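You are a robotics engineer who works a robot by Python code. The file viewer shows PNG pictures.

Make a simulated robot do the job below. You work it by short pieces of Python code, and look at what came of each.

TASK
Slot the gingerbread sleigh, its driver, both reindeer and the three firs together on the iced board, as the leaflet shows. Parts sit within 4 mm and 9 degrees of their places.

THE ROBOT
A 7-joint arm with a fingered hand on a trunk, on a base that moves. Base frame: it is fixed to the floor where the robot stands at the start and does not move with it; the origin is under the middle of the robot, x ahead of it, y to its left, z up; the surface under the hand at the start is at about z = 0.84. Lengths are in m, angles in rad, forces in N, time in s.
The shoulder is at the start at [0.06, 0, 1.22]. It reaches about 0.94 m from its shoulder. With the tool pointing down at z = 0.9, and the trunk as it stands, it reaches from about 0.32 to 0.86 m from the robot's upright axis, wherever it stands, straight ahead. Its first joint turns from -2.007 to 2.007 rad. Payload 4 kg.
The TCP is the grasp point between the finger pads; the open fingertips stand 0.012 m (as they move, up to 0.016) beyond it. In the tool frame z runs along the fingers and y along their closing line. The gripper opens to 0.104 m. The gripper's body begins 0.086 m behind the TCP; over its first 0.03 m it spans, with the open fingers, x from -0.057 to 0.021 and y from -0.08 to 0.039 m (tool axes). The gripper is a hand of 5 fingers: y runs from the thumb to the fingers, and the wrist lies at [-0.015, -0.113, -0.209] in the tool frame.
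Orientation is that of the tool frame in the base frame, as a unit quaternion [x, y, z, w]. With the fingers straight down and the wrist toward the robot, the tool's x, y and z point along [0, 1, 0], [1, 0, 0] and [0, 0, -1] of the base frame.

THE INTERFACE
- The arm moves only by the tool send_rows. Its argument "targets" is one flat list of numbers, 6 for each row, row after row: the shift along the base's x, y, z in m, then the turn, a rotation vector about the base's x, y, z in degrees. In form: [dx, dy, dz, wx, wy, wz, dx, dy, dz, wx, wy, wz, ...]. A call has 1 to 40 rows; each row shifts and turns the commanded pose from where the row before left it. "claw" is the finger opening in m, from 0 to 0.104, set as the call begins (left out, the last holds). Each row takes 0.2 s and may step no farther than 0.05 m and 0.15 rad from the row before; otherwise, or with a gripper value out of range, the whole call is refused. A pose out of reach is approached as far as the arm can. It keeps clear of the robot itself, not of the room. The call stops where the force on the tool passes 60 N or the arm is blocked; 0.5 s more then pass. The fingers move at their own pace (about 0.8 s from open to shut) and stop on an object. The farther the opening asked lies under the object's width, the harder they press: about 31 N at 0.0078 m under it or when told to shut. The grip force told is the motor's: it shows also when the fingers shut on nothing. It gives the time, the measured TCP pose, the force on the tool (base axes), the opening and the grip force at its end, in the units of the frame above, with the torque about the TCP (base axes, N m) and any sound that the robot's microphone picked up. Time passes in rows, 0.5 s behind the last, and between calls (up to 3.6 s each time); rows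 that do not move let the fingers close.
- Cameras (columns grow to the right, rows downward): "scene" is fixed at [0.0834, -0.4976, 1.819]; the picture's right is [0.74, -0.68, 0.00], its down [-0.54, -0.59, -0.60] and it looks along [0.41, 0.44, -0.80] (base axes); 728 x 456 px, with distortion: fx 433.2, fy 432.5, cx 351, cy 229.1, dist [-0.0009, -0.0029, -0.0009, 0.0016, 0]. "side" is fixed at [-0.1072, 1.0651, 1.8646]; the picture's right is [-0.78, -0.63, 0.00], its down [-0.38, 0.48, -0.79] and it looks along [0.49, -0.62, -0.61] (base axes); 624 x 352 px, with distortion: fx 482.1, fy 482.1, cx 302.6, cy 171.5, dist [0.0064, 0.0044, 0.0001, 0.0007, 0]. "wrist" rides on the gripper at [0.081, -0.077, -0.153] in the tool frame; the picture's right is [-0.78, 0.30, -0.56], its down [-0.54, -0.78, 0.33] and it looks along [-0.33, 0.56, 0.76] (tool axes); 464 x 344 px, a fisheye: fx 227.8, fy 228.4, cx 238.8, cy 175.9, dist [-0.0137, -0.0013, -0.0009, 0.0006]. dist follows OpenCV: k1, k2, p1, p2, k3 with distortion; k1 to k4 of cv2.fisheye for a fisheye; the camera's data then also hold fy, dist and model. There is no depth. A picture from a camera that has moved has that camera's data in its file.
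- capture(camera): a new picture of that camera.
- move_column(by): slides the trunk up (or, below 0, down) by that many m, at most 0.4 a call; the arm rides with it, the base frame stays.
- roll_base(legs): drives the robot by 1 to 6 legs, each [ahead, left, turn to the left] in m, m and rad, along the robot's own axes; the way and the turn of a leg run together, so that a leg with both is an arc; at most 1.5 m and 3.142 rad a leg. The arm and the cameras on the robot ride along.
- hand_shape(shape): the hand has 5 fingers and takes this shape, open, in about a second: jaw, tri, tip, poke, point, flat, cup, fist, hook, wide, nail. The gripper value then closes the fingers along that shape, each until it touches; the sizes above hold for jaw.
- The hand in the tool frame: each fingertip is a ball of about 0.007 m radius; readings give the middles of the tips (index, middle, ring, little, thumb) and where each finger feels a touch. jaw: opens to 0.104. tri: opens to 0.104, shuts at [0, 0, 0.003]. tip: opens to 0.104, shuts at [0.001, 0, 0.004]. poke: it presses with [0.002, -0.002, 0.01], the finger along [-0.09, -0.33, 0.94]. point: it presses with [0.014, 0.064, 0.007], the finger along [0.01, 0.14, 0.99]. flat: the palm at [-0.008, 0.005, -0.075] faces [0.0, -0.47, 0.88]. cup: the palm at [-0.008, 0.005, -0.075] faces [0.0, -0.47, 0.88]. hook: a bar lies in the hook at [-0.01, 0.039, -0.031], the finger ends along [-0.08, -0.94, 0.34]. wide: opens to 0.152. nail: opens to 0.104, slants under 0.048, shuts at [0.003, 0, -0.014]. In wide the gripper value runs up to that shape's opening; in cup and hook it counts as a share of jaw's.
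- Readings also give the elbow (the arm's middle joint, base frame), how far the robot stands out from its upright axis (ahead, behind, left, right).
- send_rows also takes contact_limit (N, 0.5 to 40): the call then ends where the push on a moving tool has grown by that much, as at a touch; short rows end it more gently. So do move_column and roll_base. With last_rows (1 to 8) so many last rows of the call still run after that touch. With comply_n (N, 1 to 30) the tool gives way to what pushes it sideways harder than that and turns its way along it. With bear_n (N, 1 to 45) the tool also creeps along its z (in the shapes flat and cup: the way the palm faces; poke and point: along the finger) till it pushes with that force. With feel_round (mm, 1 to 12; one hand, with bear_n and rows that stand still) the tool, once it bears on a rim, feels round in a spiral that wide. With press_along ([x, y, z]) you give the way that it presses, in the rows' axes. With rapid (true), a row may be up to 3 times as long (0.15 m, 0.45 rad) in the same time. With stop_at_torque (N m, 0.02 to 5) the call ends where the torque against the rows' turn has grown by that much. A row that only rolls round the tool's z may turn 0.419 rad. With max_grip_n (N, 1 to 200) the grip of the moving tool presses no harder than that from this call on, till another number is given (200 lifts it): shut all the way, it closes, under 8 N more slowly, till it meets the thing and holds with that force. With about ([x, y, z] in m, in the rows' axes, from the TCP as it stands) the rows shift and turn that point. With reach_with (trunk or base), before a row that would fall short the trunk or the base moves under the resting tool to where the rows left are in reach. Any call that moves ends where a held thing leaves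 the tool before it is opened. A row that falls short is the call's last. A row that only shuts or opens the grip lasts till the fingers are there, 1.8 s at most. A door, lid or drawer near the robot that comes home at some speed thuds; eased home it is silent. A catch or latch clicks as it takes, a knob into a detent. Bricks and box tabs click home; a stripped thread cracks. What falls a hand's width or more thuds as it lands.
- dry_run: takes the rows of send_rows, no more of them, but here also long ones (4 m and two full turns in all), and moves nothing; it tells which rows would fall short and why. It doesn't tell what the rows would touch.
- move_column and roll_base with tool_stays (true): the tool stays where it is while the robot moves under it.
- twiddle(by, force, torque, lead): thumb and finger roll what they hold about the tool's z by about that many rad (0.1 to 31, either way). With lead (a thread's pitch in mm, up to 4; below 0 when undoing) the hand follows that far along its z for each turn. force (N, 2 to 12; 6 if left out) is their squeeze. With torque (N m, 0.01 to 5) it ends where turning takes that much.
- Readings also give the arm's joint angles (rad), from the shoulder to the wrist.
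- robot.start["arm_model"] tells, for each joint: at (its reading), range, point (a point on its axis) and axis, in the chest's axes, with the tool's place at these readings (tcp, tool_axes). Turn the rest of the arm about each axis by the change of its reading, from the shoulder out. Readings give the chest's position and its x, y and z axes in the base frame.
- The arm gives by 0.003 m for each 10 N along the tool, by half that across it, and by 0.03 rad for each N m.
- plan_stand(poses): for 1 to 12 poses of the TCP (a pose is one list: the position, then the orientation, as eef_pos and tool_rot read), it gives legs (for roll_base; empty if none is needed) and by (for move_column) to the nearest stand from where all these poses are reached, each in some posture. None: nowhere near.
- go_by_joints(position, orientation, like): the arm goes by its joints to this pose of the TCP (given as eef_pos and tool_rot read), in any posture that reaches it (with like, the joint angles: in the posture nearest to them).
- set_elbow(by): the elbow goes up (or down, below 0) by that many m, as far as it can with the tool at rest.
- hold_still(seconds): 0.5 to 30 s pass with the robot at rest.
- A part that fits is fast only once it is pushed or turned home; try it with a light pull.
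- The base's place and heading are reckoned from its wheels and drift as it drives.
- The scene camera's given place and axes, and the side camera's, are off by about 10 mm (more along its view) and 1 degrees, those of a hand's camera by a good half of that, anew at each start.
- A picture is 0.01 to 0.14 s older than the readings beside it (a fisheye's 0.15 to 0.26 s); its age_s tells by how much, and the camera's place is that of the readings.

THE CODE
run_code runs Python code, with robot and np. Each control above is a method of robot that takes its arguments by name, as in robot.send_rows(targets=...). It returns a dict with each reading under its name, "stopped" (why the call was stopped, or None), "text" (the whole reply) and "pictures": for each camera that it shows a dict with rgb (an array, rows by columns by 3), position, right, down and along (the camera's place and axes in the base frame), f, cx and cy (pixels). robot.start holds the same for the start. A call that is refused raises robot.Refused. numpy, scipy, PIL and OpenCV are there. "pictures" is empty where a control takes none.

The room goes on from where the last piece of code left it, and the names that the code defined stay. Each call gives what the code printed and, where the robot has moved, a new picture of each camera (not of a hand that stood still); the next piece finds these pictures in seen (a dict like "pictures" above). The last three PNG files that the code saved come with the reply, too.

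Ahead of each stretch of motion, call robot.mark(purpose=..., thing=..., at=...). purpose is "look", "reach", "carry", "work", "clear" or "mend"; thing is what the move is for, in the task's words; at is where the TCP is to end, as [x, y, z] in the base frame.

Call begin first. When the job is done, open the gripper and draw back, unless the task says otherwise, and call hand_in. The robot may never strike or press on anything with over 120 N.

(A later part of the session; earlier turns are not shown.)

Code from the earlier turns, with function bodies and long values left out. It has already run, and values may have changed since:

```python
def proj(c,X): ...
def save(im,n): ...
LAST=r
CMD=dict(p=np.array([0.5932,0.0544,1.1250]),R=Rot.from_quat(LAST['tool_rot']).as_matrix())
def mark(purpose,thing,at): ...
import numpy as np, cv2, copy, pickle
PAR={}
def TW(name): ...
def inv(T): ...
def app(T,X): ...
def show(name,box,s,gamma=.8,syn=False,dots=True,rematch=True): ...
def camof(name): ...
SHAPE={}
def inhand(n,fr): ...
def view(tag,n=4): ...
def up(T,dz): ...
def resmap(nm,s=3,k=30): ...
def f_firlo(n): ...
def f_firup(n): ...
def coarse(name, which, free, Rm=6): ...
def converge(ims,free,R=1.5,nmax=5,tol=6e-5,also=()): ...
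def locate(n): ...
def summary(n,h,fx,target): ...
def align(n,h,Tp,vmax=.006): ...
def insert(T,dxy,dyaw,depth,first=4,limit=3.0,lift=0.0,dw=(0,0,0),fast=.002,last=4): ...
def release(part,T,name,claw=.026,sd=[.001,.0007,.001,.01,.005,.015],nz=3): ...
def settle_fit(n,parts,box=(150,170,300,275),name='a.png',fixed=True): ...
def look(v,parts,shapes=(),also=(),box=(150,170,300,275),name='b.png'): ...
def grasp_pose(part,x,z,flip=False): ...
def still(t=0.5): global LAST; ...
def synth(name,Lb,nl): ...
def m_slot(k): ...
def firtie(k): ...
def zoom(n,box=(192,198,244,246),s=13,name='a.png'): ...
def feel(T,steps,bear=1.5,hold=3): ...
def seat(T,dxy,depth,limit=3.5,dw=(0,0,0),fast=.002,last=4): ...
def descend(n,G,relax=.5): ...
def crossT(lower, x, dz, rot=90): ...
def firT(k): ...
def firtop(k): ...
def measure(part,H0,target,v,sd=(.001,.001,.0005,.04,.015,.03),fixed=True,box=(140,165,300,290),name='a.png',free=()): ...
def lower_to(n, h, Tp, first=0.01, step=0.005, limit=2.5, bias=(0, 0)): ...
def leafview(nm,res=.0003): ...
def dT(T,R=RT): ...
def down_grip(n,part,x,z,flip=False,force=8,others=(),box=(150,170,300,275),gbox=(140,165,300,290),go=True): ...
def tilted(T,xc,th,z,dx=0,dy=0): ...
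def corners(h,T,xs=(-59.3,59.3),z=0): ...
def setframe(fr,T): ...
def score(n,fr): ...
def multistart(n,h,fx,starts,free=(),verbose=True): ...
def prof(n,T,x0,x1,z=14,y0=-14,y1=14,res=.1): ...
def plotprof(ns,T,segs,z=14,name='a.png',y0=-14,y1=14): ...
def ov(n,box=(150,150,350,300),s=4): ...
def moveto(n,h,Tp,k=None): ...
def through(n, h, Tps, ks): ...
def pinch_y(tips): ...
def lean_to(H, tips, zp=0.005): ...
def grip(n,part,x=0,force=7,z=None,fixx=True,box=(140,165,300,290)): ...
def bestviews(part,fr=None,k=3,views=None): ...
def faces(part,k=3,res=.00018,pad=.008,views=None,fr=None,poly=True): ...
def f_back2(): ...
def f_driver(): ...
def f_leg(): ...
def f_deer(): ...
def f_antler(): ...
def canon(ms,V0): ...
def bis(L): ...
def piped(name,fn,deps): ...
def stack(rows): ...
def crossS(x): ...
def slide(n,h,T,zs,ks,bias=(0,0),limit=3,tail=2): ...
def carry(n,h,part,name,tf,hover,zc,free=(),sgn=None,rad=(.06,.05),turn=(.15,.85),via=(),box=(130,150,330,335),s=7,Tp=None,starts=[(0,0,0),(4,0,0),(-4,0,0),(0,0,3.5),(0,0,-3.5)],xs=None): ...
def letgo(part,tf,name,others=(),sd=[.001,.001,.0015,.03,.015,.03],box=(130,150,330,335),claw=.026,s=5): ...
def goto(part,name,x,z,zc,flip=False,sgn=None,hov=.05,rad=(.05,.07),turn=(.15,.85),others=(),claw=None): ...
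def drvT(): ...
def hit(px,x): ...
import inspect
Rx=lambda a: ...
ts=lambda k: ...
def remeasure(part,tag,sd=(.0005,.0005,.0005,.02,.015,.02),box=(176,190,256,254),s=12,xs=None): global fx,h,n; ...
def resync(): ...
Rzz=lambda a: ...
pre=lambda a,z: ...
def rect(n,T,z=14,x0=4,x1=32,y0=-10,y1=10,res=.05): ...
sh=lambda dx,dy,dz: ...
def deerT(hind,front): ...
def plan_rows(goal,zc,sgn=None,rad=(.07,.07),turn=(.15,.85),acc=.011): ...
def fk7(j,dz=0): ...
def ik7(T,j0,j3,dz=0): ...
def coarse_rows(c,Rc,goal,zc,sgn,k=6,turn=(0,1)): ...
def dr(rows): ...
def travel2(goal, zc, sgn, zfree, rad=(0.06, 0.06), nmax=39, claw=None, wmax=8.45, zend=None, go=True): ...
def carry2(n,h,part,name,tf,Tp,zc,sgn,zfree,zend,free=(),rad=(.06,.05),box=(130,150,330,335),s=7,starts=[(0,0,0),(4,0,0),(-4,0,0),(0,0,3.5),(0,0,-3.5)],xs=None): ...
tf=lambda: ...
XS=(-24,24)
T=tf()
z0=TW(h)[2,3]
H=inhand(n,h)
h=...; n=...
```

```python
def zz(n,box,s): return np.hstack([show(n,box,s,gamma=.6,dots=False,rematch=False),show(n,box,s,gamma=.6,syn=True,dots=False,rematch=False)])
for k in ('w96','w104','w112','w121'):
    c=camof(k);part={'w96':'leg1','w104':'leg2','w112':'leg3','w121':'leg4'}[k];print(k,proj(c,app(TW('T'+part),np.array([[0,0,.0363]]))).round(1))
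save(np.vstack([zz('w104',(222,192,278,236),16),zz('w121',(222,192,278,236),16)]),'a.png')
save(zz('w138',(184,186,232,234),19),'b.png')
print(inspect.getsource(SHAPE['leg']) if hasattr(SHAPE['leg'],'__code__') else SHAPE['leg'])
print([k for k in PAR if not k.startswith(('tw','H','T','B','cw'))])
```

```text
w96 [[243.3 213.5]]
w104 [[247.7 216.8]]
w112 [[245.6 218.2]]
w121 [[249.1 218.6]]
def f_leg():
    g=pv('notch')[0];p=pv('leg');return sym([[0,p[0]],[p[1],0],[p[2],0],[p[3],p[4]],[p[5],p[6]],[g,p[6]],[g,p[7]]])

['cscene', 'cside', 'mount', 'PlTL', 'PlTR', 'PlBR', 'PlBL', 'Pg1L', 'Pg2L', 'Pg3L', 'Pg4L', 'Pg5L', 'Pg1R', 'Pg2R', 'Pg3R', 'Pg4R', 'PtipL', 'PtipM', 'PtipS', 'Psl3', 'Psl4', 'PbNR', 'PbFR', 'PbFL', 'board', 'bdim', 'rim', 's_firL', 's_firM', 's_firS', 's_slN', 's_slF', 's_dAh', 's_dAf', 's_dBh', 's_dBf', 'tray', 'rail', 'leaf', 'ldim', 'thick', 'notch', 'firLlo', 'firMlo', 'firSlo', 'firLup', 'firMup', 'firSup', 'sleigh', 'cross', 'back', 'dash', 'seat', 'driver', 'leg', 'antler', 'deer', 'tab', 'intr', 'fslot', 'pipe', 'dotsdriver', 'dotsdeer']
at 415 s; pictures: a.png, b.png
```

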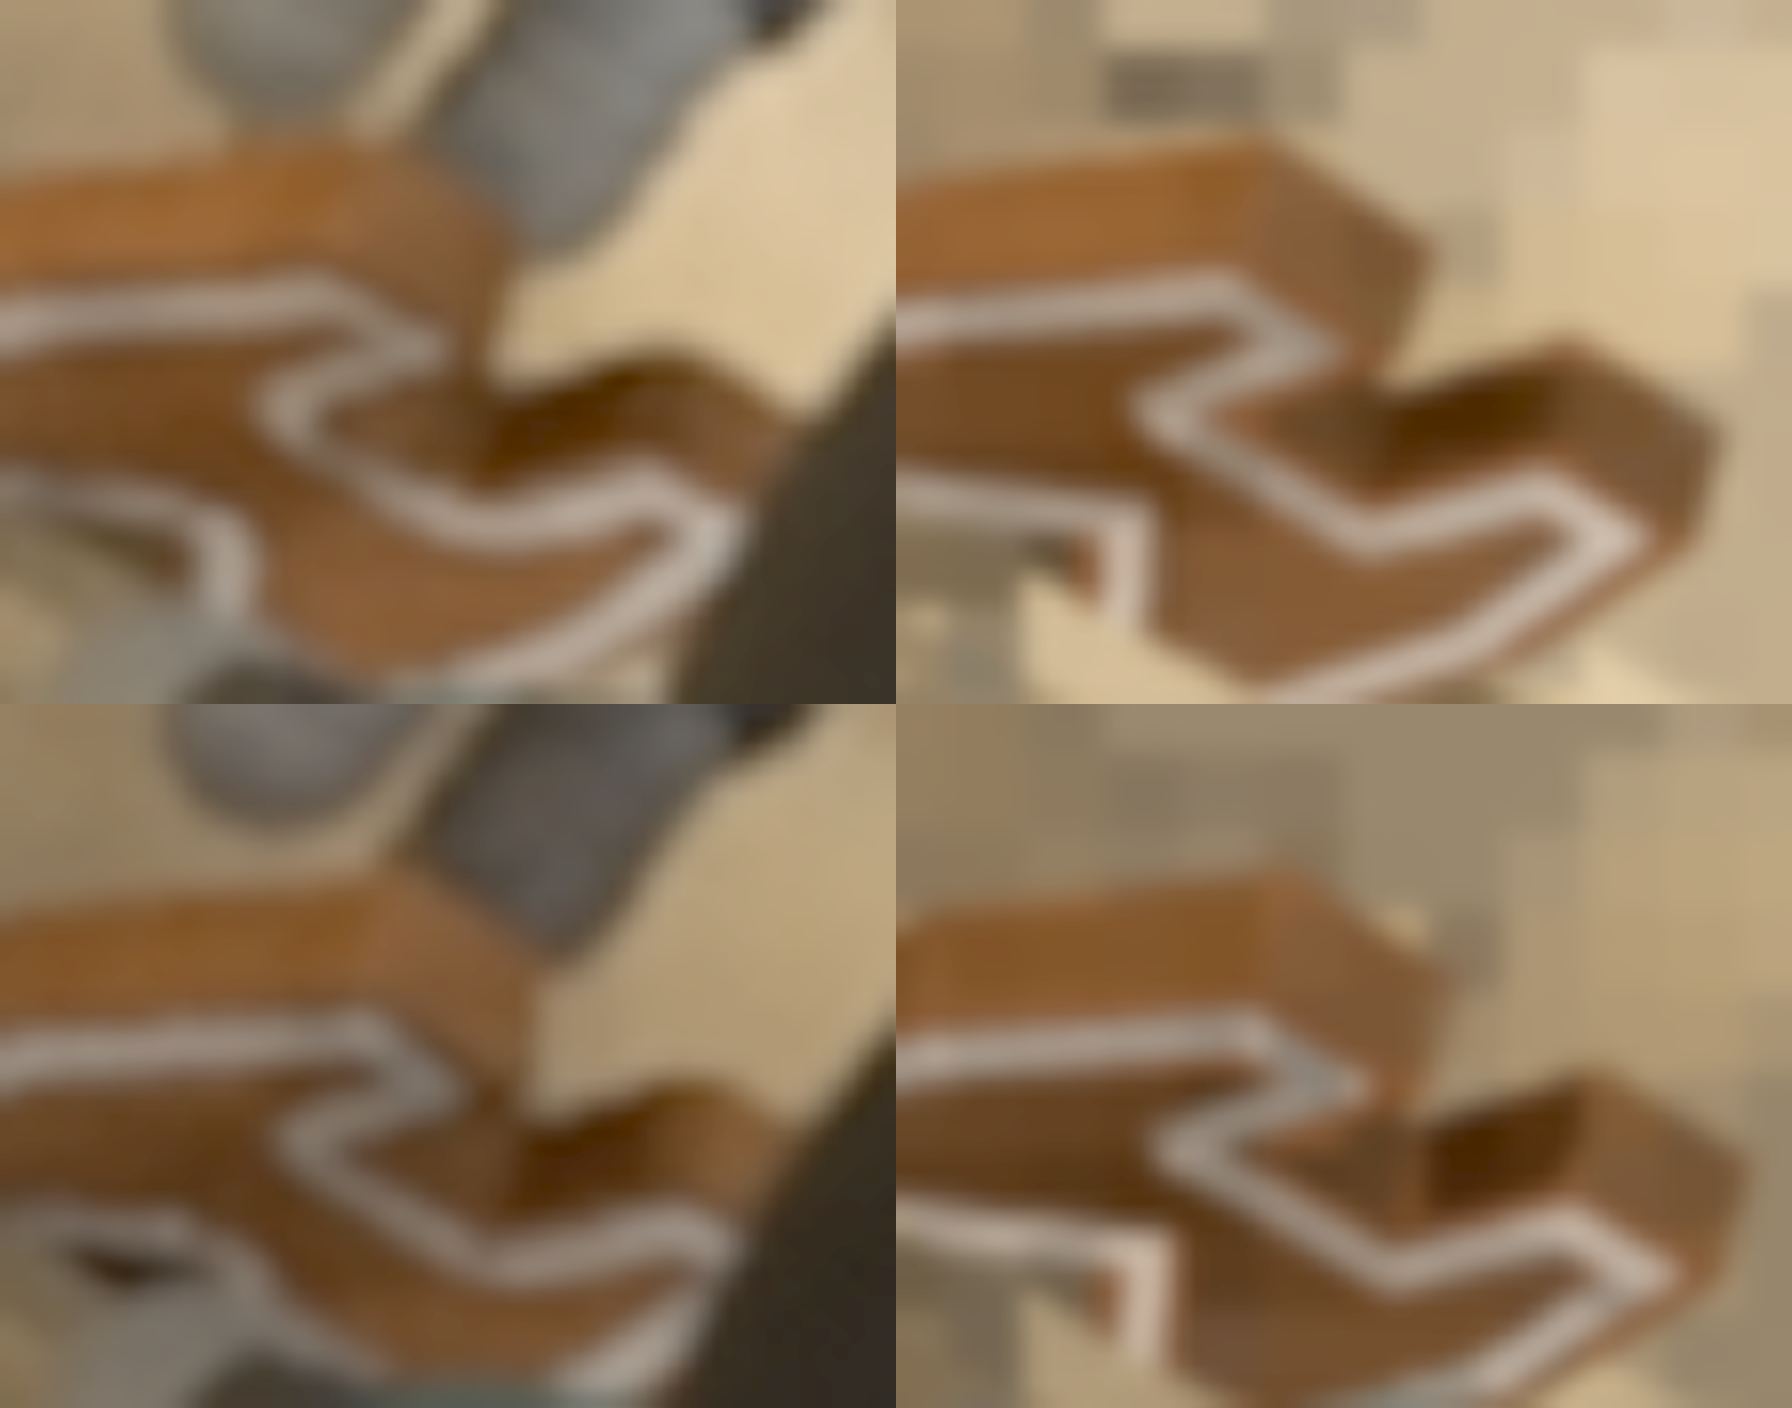

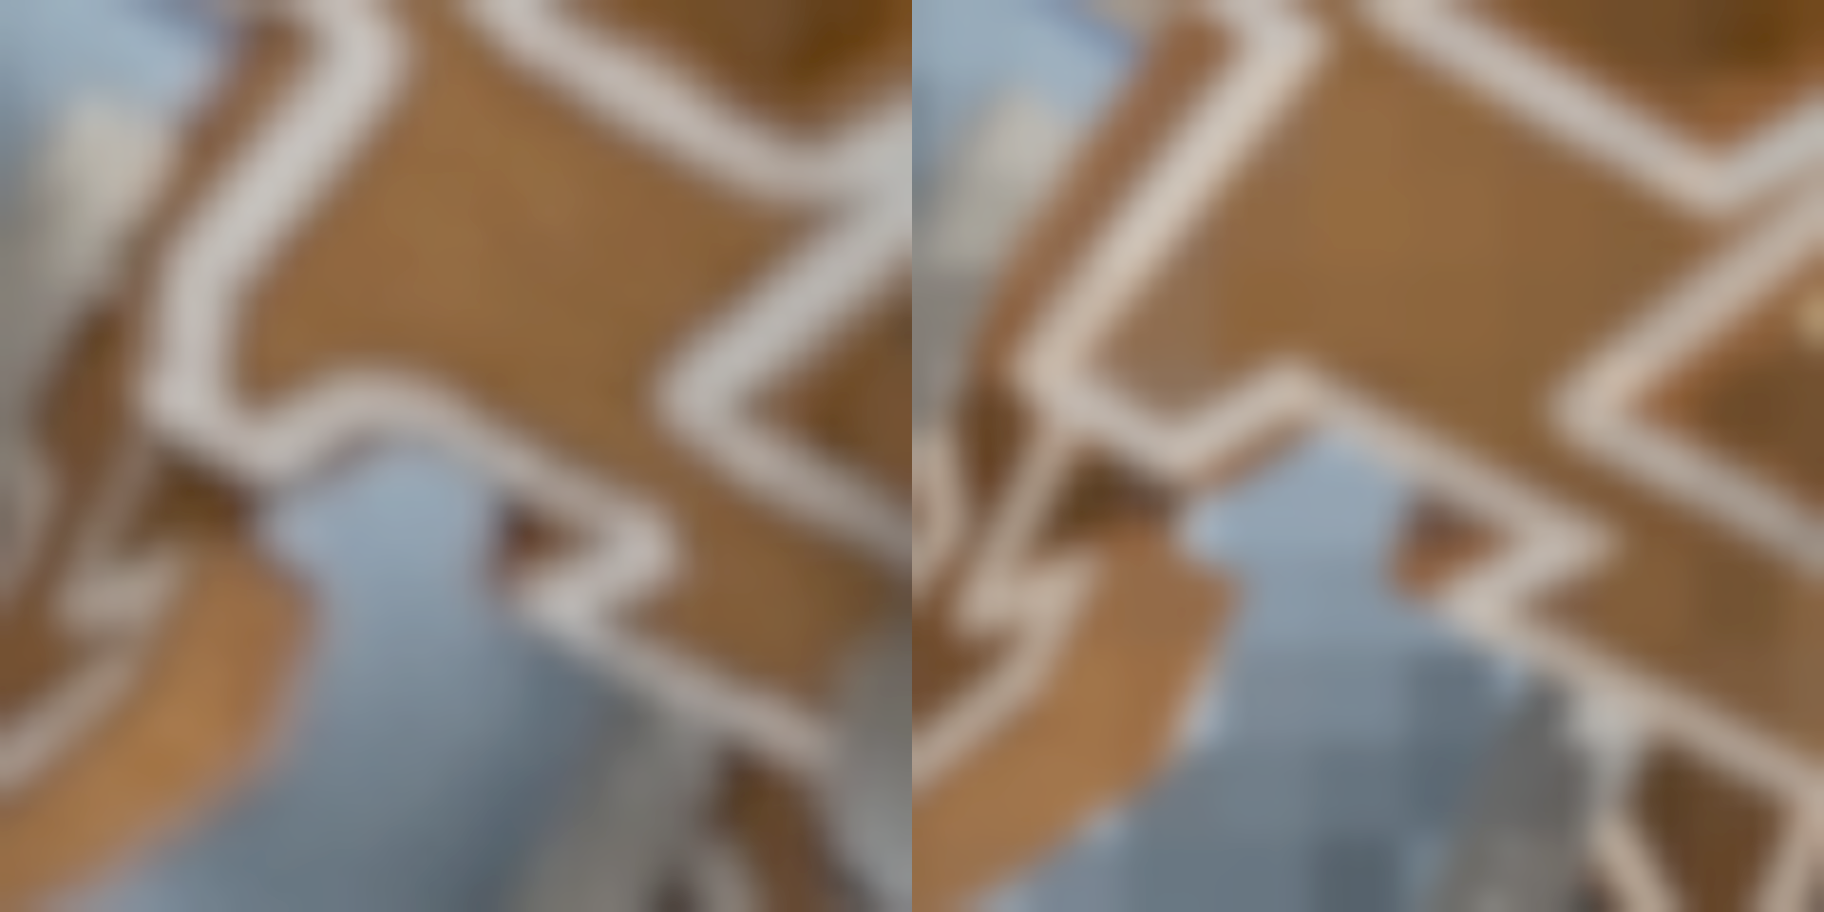

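```python
DZ=.003
tfs=lambda:up(deerT('leg1','leg2'),DZ)
n,p,w=letgo('deerA',tfs,'first reindeer body',claw=.022,box=(150,155,290,285),s=9,others=['leg1','leg2'])
```

```text
t 416.7 stop None p [0.7857 0.4408 0.9049] meas-cmd mm [ 0.4  0.3 -0.5] deg [0.  0.  0.5] F [-0.3, 0.1, 0.2] T [0.0, -0.01, -0.01] gap 0.0221 grip 0.1
    mean force: [-0.35, -0.12, 0.81]
    fingertips: [[0.008, 0.0179, 0.0037], [-0.009, 0.0179, 0.004], [-0.0244, -0.0076, -0.0565], [-0.0363, -0.008, -0.0636], [0.0003, -0.0202, 0.0034]]
    joint angles: [-0.801, 1.171, -0.176, 1.199, -0.85, 0.363, 1.518]
    joints allow a turn about the tool's z of: [1.222, -0.698]
RELEASED deerA [-0.93  0.12  0.28] [ 0.31 -0.05  0.51] score 210.2
at 417 s; pictures: scene, wrist, side, a.png
```

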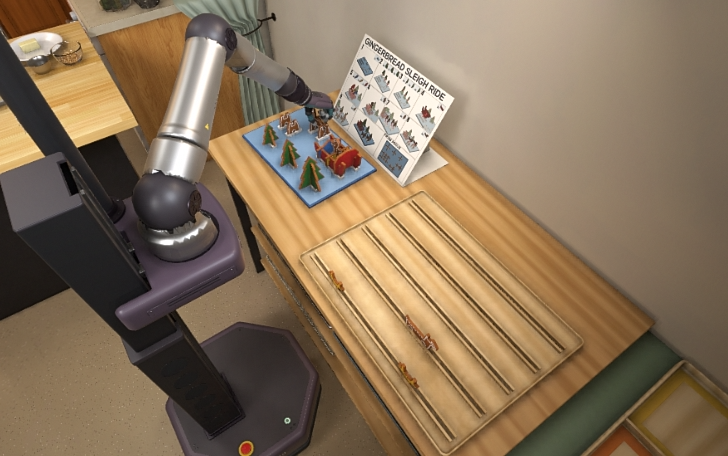

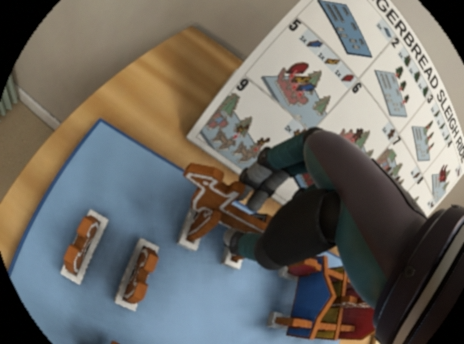

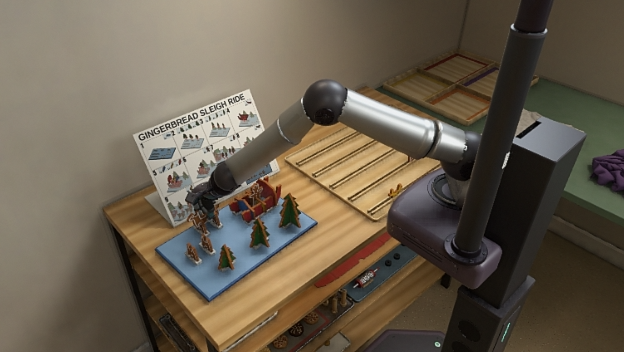

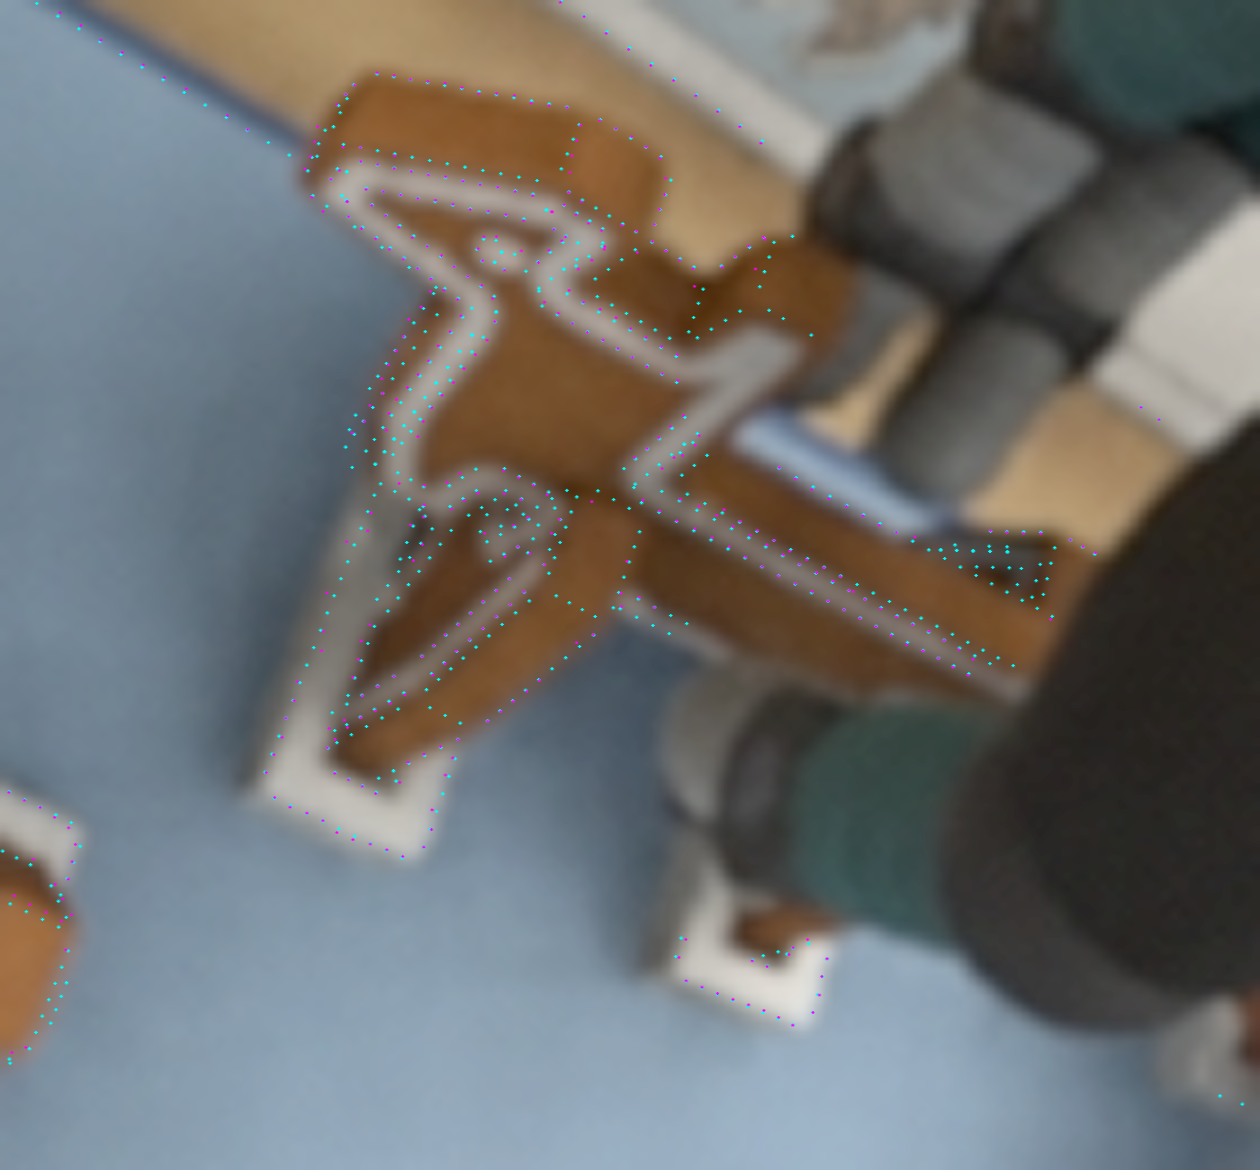

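```python
G=grasp_pose('deerB',0,.021,True);P=up(deerT('leg3','leg4'),DZ)@inv(inv(G)@TW('TdeerB'))
r1=coarse_rows(CMD['p'],CMD['R'],G,1.025,-1);r2=coarse_rows(G[:3,3],G[:3,:3],P,1.035,+1);d=dr(r1+r2);print(d)
assert d.startswith('every row')
mark('reach','second reindeer body',G[:3,3]);r=travel2(up(G,.06),1.025,-1,.965,zend=.95,claw=.026,wmax=8)
v=view('over deerB');n=look(v,['deerB'],name=None);save(show(n,(130,130,340,310),5,gamma=.7,rematch=False),'b.png');print(LAST['elbow'])
```

```text
every row is in reach
rows 32 turn [   3.4    1.9 -180.8] from row 4 to 28 max step 0.035
every row is in reach
t 424.0 stop None p [ 0.4791 -0.2723  0.9324] meas-cmd mm [-0.2  1.4 -1. ] deg [-0.06  0.25  0.65] F [-0.2, -0.9, 1.0] T [0.03, 0.04, -0.01] gap 0.0253 grip 0.0
    mean force: [0.2, 0.01, -0.15]
    fingertips: [[0.0083, 0.0208, 0.0042], [-0.009, 0.02, 0.0049], [-0.025, -0.0072, -0.056], [-0.0359, -0.0075, -0.0619], [0.0002, -0.0213, 0.0027]]
    joint angles: [0.312, 1.216, -0.604, 1.173, 0.162, 1.37, 2.365]
    joints allow a turn about the tool's z of: [1.047, -6.283]
w143 tray:1413/0.17 deer:107/0.20 antler:108/0.38
true-cmd (array([-0.03,  5.94, -0.51]), array([-0.12,  0.09,  0.63]))
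TdeerB [-3.2  0.1  0.   1.1  0.   1.3] +- [0.1 0.1 0.  3.7 0.  2.1]
[0.4742, -0.0091, 1.3465]
at 424 s; pictures: scene, wrist, side, b.png
```

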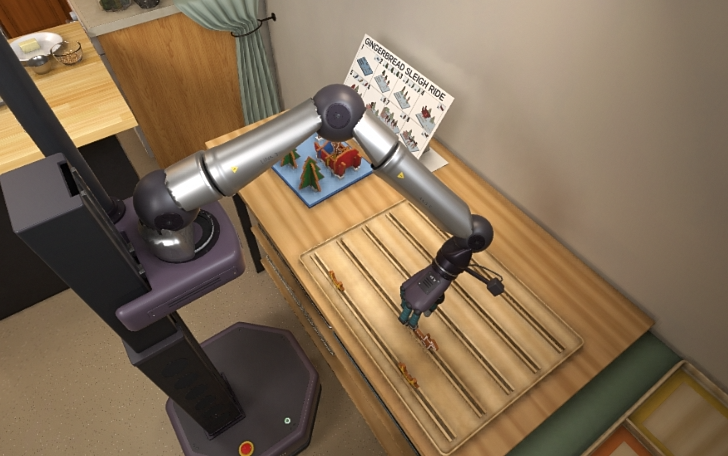

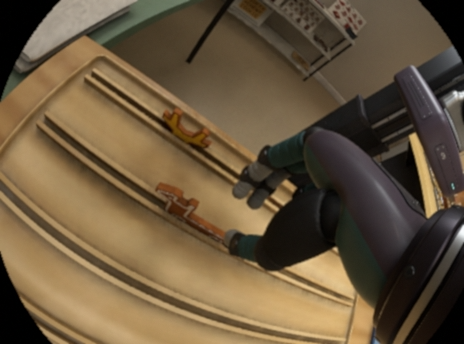

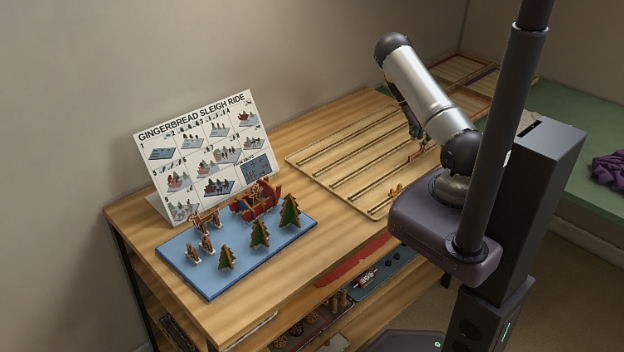

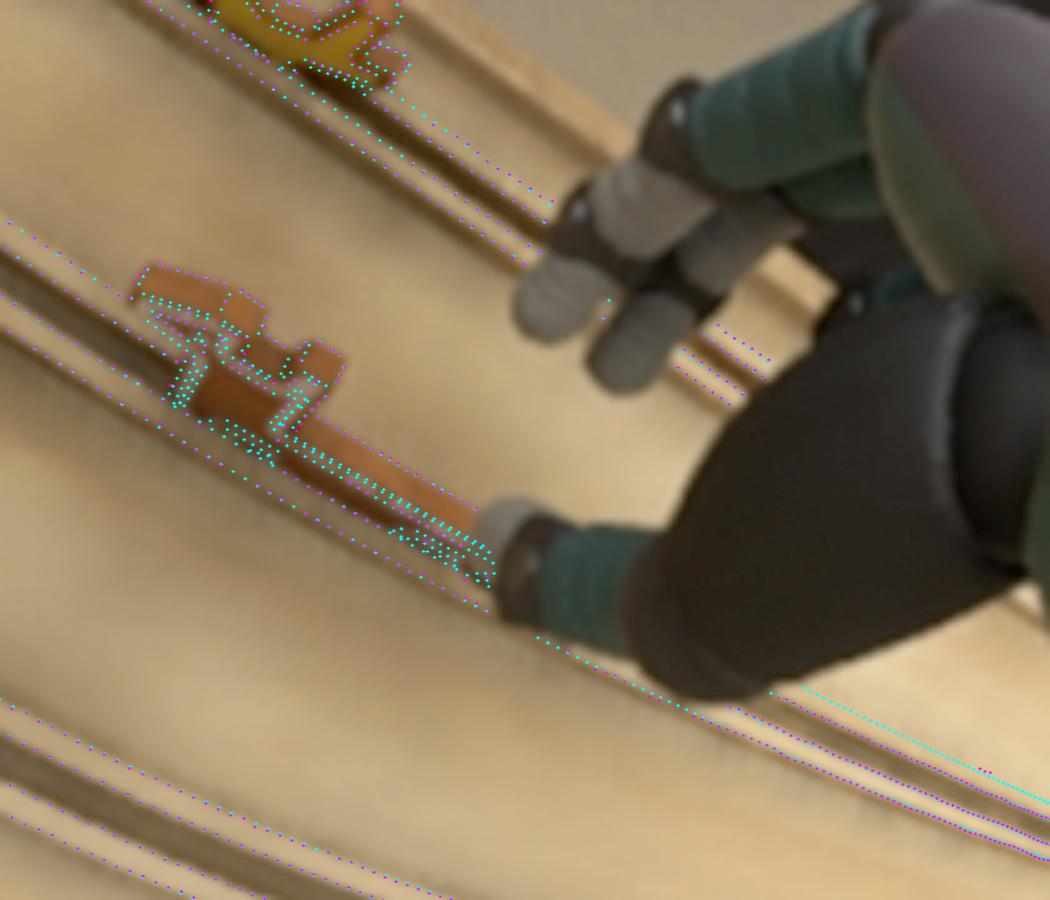

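```python
descend.__defaults__=(0.,)
n,h,fx=down_grip(n,'deerB',0,.021,flip=True,force=10,box=(140,150,300,275),gbox=(140,150,300,275))
descend.__defaults__=(.5,)
```

```text
down [ -1.4  -6.5 -60. ] [ 0.12 -0.09 -0.51]
t 425.7 stop None p [ 0.4769 -0.2786  0.8725] meas-cmd mm [-1.1  1.6 -0.9] deg [-0.34  0.36  0.59] F [-0.7, -0.3, 0.0] T [0.01, 0.03, -0.01] gap 0.0253 grip 0.0
    mean force: [0.22, 0.3, -0.16]
    fingertips: [[0.0083, 0.0208, 0.0042], [-0.009, 0.02, 0.0049], [-0.025, -0.0072, -0.056], [-0.0359, -0.0075, -0.0619], [0.0002, -0.0213, 0.0027]]
    joint angles: [0.353, 1.351, -0.578, 1.086, 0.194, 1.325, 2.395]
    joints allow a turn about the tool's z of: [1.047, -6.283]
w144 tray:1157/0.20 deer:250/0.28 antler:177/0.30
true-cmd (array([-0.48,  5.24, -0.86]), array([-0.14,  0.29,  0.57]))
TdeerB [-3.2  0.   0.   1.7  0.  -0. ] +- [0.1 0.1 0.  2.7 0.  1.4]
grip point in tool [-0.8 -0.5  3.2] [ 0.2  -0.08  0.02]
shift [0.6 0.7 0.4]
t 427.5 stop None p [ 0.477  -0.2785  0.8728] meas-cmd mm [-1.6  1.  -0.9] deg [-0.25  0.43  0.59] F [0.3, 0.4, 0.0] T [0.01, 0.01, 0.01] gap 0.0035 grip 10.1
    mean force: [0.07, 0.07, -0.05]
    fingertips: [[0.0084, 0.0099, 0.0044], [-0.0096, 0.009, 0.0033], [-0.0256, -0.0076, -0.0606], [-0.0353, -0.0071, -0.0662], [0.0, -0.0085, 0.0029]]
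    touch: [[0.0078, 0.0041, 0.0038], [-0.0094, 0.0042, 0.0026], -, -, [0.001, -0.0032, 0.0031]]
    joint angles: [0.353, 1.351, -0.579, 1.086, 0.194, 1.326, 2.395]
    joints allow a turn about the tool's z of: [0.873, -6.283]
w145 tray:1174/0.20 antler:169/0.27 deer:192/0.22
held (array([ 0.1 , -0.02, 23.28]), array([ 1.87,  0.51, -1.01])) +- [0.2 0.2 0.3 3.7 3.3 3.2]
tips in part [[-8.3, 9.4, 19.1], [9.7, 8.2, 20.3], [-0.2, -9.1, 20.1]]
true-cmd (array([-0.71,  4.54, -1.22]), array([-0.16,  0.2 ,  0.61]))
at 428 s; pictures: scene, wrist, side, a.png
```

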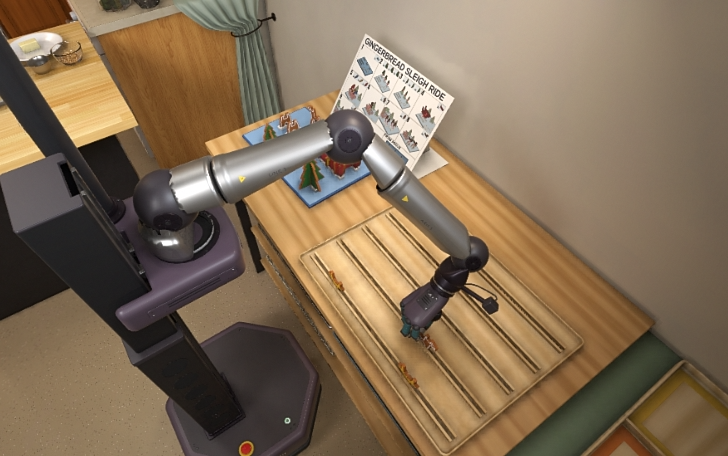

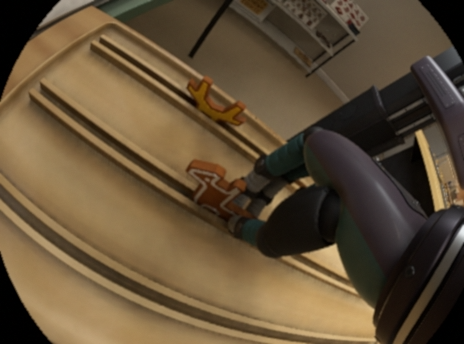

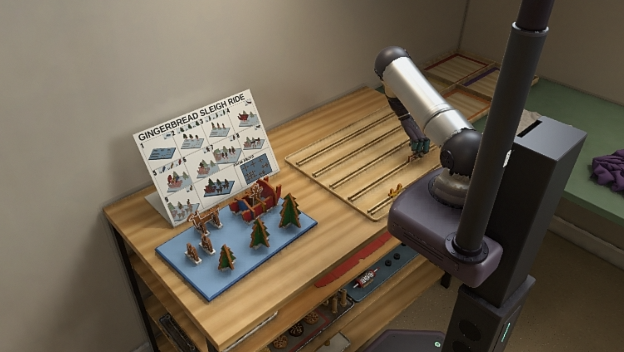

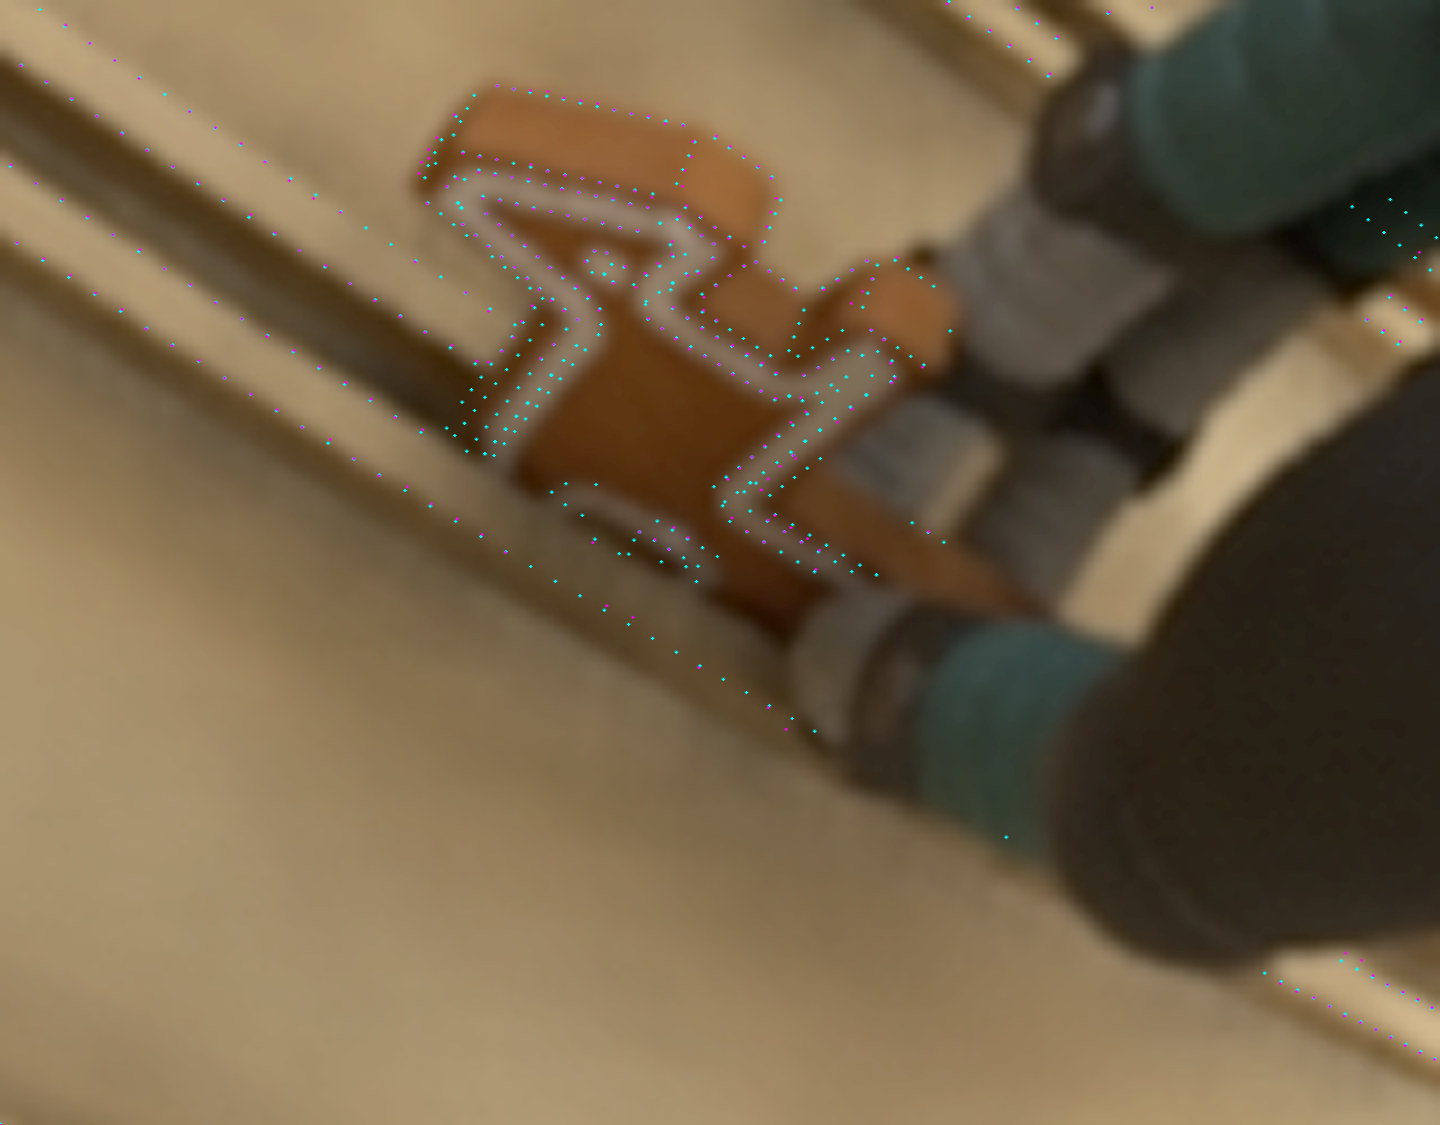

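```python
tf=lambda:up(deerT('leg3','leg4'),DZ)
n,h,fx=carry2(n,h,'deerB','second reindeer body',tf,up(tf(),.035),1.037,+1,.95,1.0,free=['leg3','leg4'],xs=XS,box=(140,140,310,300),s=7)
```

```text
[0.7185 0.5255 0.9438]
rows 35 turn [ -3.    0.9 182.7] from row 4 to 29 max step 0.036
every row is in reach
t 435.4 stop None p [0.7222 0.5274 0.9448] meas-cmd mm [2.4 1.2 0.5] deg [0.39 0.01 0.62] F [0.6, 0.1, 0.6] T [0.01, -0.04, 0.04] gap 0.001 grip 10.5
    mean force: [-0.13, 0.13, -0.31]
    fingertips: [[0.0081, 0.0084, 0.0034], [-0.0093, 0.0084, 0.0041], [-0.0252, -0.0054, -0.0645], [-0.0376, -0.0062, -0.0714], [-0.0015, -0.0085, 0.0027]]
    touch: [[0.0077, 0.0035, 0.0045], [-0.0098, 0.0042, 0.0028], -, -, [-0.0005, -0.0033, 0.0027]]
    joint angles: [-0.962, 1.094, -0.126, 1.208, -0.843, 0.548, 1.562]
    joints allow a turn about the tool's z of: [1.047, -2.269]
(0, 0, 0) 174.1 (array([-0.95, -0.45, 22.29]), array([ 1.11, -1.26, -3.3 ]))
(4, 0, 0) 174.6 (array([-0.81, -0.53, 22.  ]), array([ 1.07, -1.09, -3.45]))
(-4, 0, 0) 81.6 (array([-1.72,  2.16, 23.31]), array([-1.39, -2.54, -5.9 ]))
(0, 0, 3.5) 80.9 (array([-0.55, -1.67, 22.06]), array([ 2.56, -0.07, -1.84]))
(0, 0, -3.5) 79.2 (array([-1.82,  2.1 , 23.04]), array([-1.56, -2.91, -5.79]))
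w146 board:153/0.43 leaf:151/0.20 s_firM:7/0.26 s_firS:15/0.73 s_slN:11/0.25 s_dBh:35/0.40 s_dBf:42/0.38 firMlo:34/0.64 firSlo:51/0.45 firLup:43/0.63 firMup:65/0.44 firSup:140/0.69 sleigh:58/0.34 seat:16/0.68 dash:51/0.70 back:8/0.79 leg:5/0.63 leg:49/0.20 leg:54/0.22 deer:9/0.30 deer:215/0.26
w146scene deer:9/0.44
w146side deer:38/0.28
held (array([-1.03, -0.38, 22.64]), array([ 1.22, -1.22, -3.29])) +- [0.1 0.2 0.3 3.  2.1 3. ]
tips in part [[-8.2, 8.9, 19.6], [9.1, 7.9, 18.5], [0.4, -8.6, 19.8]]
PART IN TARGET (array([-1.85,  2.27, 36.35]), array([ 0.53, -1.23,  2.99]))
true-cmd (array([1.98, 1.4 , 0.68]), array([0.55, 0.06, 0.78]))
Bleg3 [ 0.3 -0.3  1.3 -5.2  2.4  6.2] +- [ 0.3  0.3  0.5  8.4  8.1 12.1]
Bleg4 [-0.   0.2  1.2 -0.5  6.4  3.5] +- [0.3 0.3 0.6 6.8 9.2 7.5]
corners in target [[-25.81, 1.03, 35.83], [22.11, 3.52, 36.87]]
at 435 s; pictures: scene, wrist, side, a.png
```

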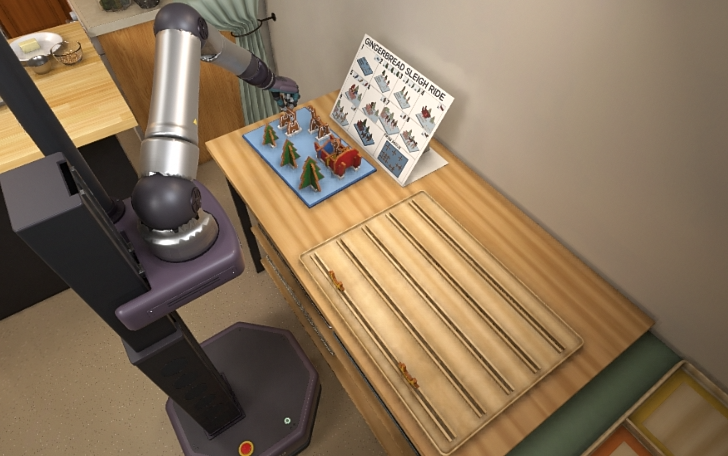

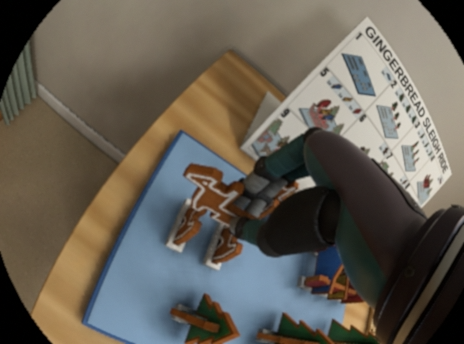

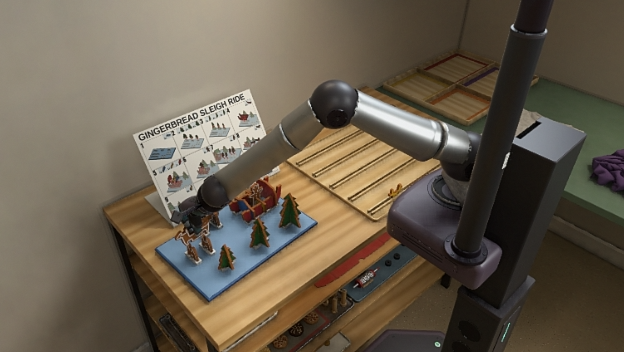

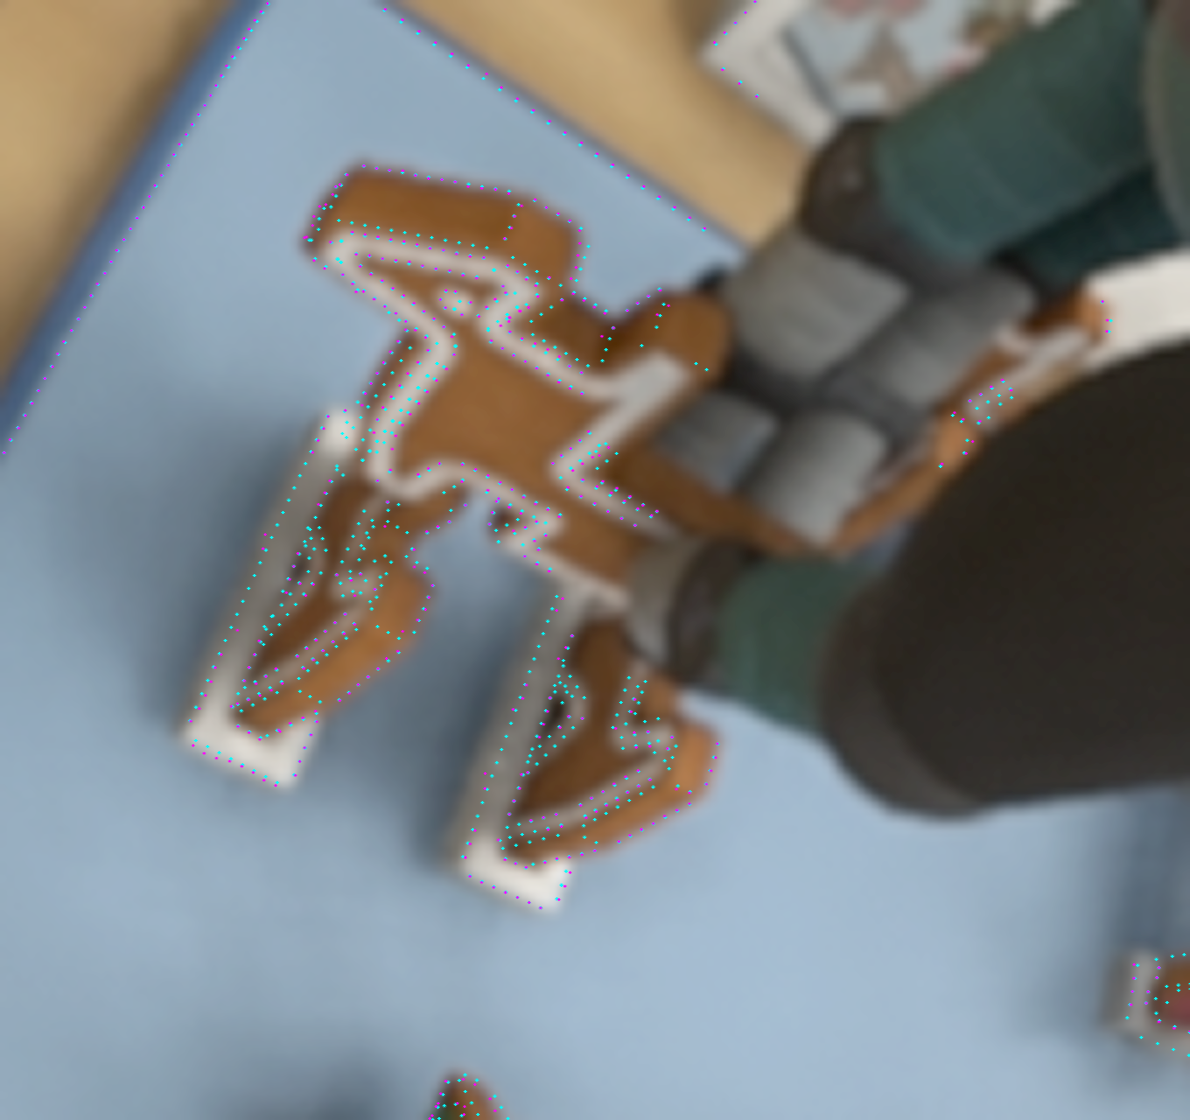

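```python
T=tf();lower_to(n,h,up(T,.017),first=.009)
H=inhand(n,h);n,h,fx=measure('deerB',H,tf,view('deerB low'),sd=(.0006,.0006,.0005,.03,.02,.03),free=['leg3','leg4'],box=(150,155,290,285));corners(h,tf(),XS,z=11.7)
```

```text
move [ -2.25  -2.09 -19.33] [ 1.27  0.41 -2.99]
t 437.0 stop None p [0.7172 0.5234 0.9252] meas-cmd mm [-0.4 -0.7  0.2] deg [ 0.24 -0.08  0.54] F [0.2, -0.7, 0.4] T [-0.01, 0.03, -0.02] gap 0.001 grip 10.2
    mean force: [-0.17, 0.31, 0.07]
    fingertips: [[0.0089, 0.0088, 0.0033], [-0.0093, 0.0084, 0.0041], [-0.0252, -0.0054, -0.0645], [-0.0376, -0.0062, -0.0714], [0.0, -0.0082, 0.0032]]
    touch: [[0.0074, 0.004, 0.0035], [-0.0096, 0.0044, 0.0027], -, -, [0.0007, -0.0031, 0.0028]]
    joint angles: [-0.977, 1.129, -0.15, 1.206, -0.829, 0.539, 1.634]
    joints allow a turn about the tool's z of: [1.047, -2.443]
w147 board:155/0.44 leaf:157/0.18 s_firM:10/0.37 s_firS:20/0.56 s_slN:9/0.35 s_dBh:25/0.23 s_dBf:45/0.41 firLlo:8/1.49 firMlo:59/0.38 firSlo:63/0.47 firLup:40/0.61 firMup:87/0.54 firSup:158/0.59 sleigh:16/0.60 seat:5/0.23 dash:17/0.61 leg:5/1.17 leg:32/0.21 leg:47/0.17 deer:8/0.67 deer:187/0.24
w147scene deer:7/0.25
w147side deer:40/0.32
held (array([-0.96, -0.27, 22.97]), array([ 1.37, -1.41, -2.74])) +- [0.2 0.1 0.3 3.1 2.5 3.1]
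tips in part [[-8.9, 9.0, 20.1], [9.2, 7.8, 18.8], [-0.9, -8.4, 19.6]]
PART IN TARGET (array([ 2.29, -1.24, 17.43]), array([-0.15, -0.44,  0.65]))
true-cmd (array([ 0.05, -0.82,  1.33]), array([0.3 , 0.03, 0.61]))
Bleg3 [ 0.8 -0.3  0.8 -9.9 12.1 10.9] +- [ 0.3  0.5  0.7 12.  11.  17.8]
Bleg4 [-0.   0.1  1.6 -5.5 -2.2 -5. ] +- [ 0.4  0.3  0.7  6.8  9.2 11.4]
corners in target [[-21.8, -1.48, 28.94], [26.19, -0.94, 29.31]]
at 437 s; pictures: scene, wrist, side, a.png
```

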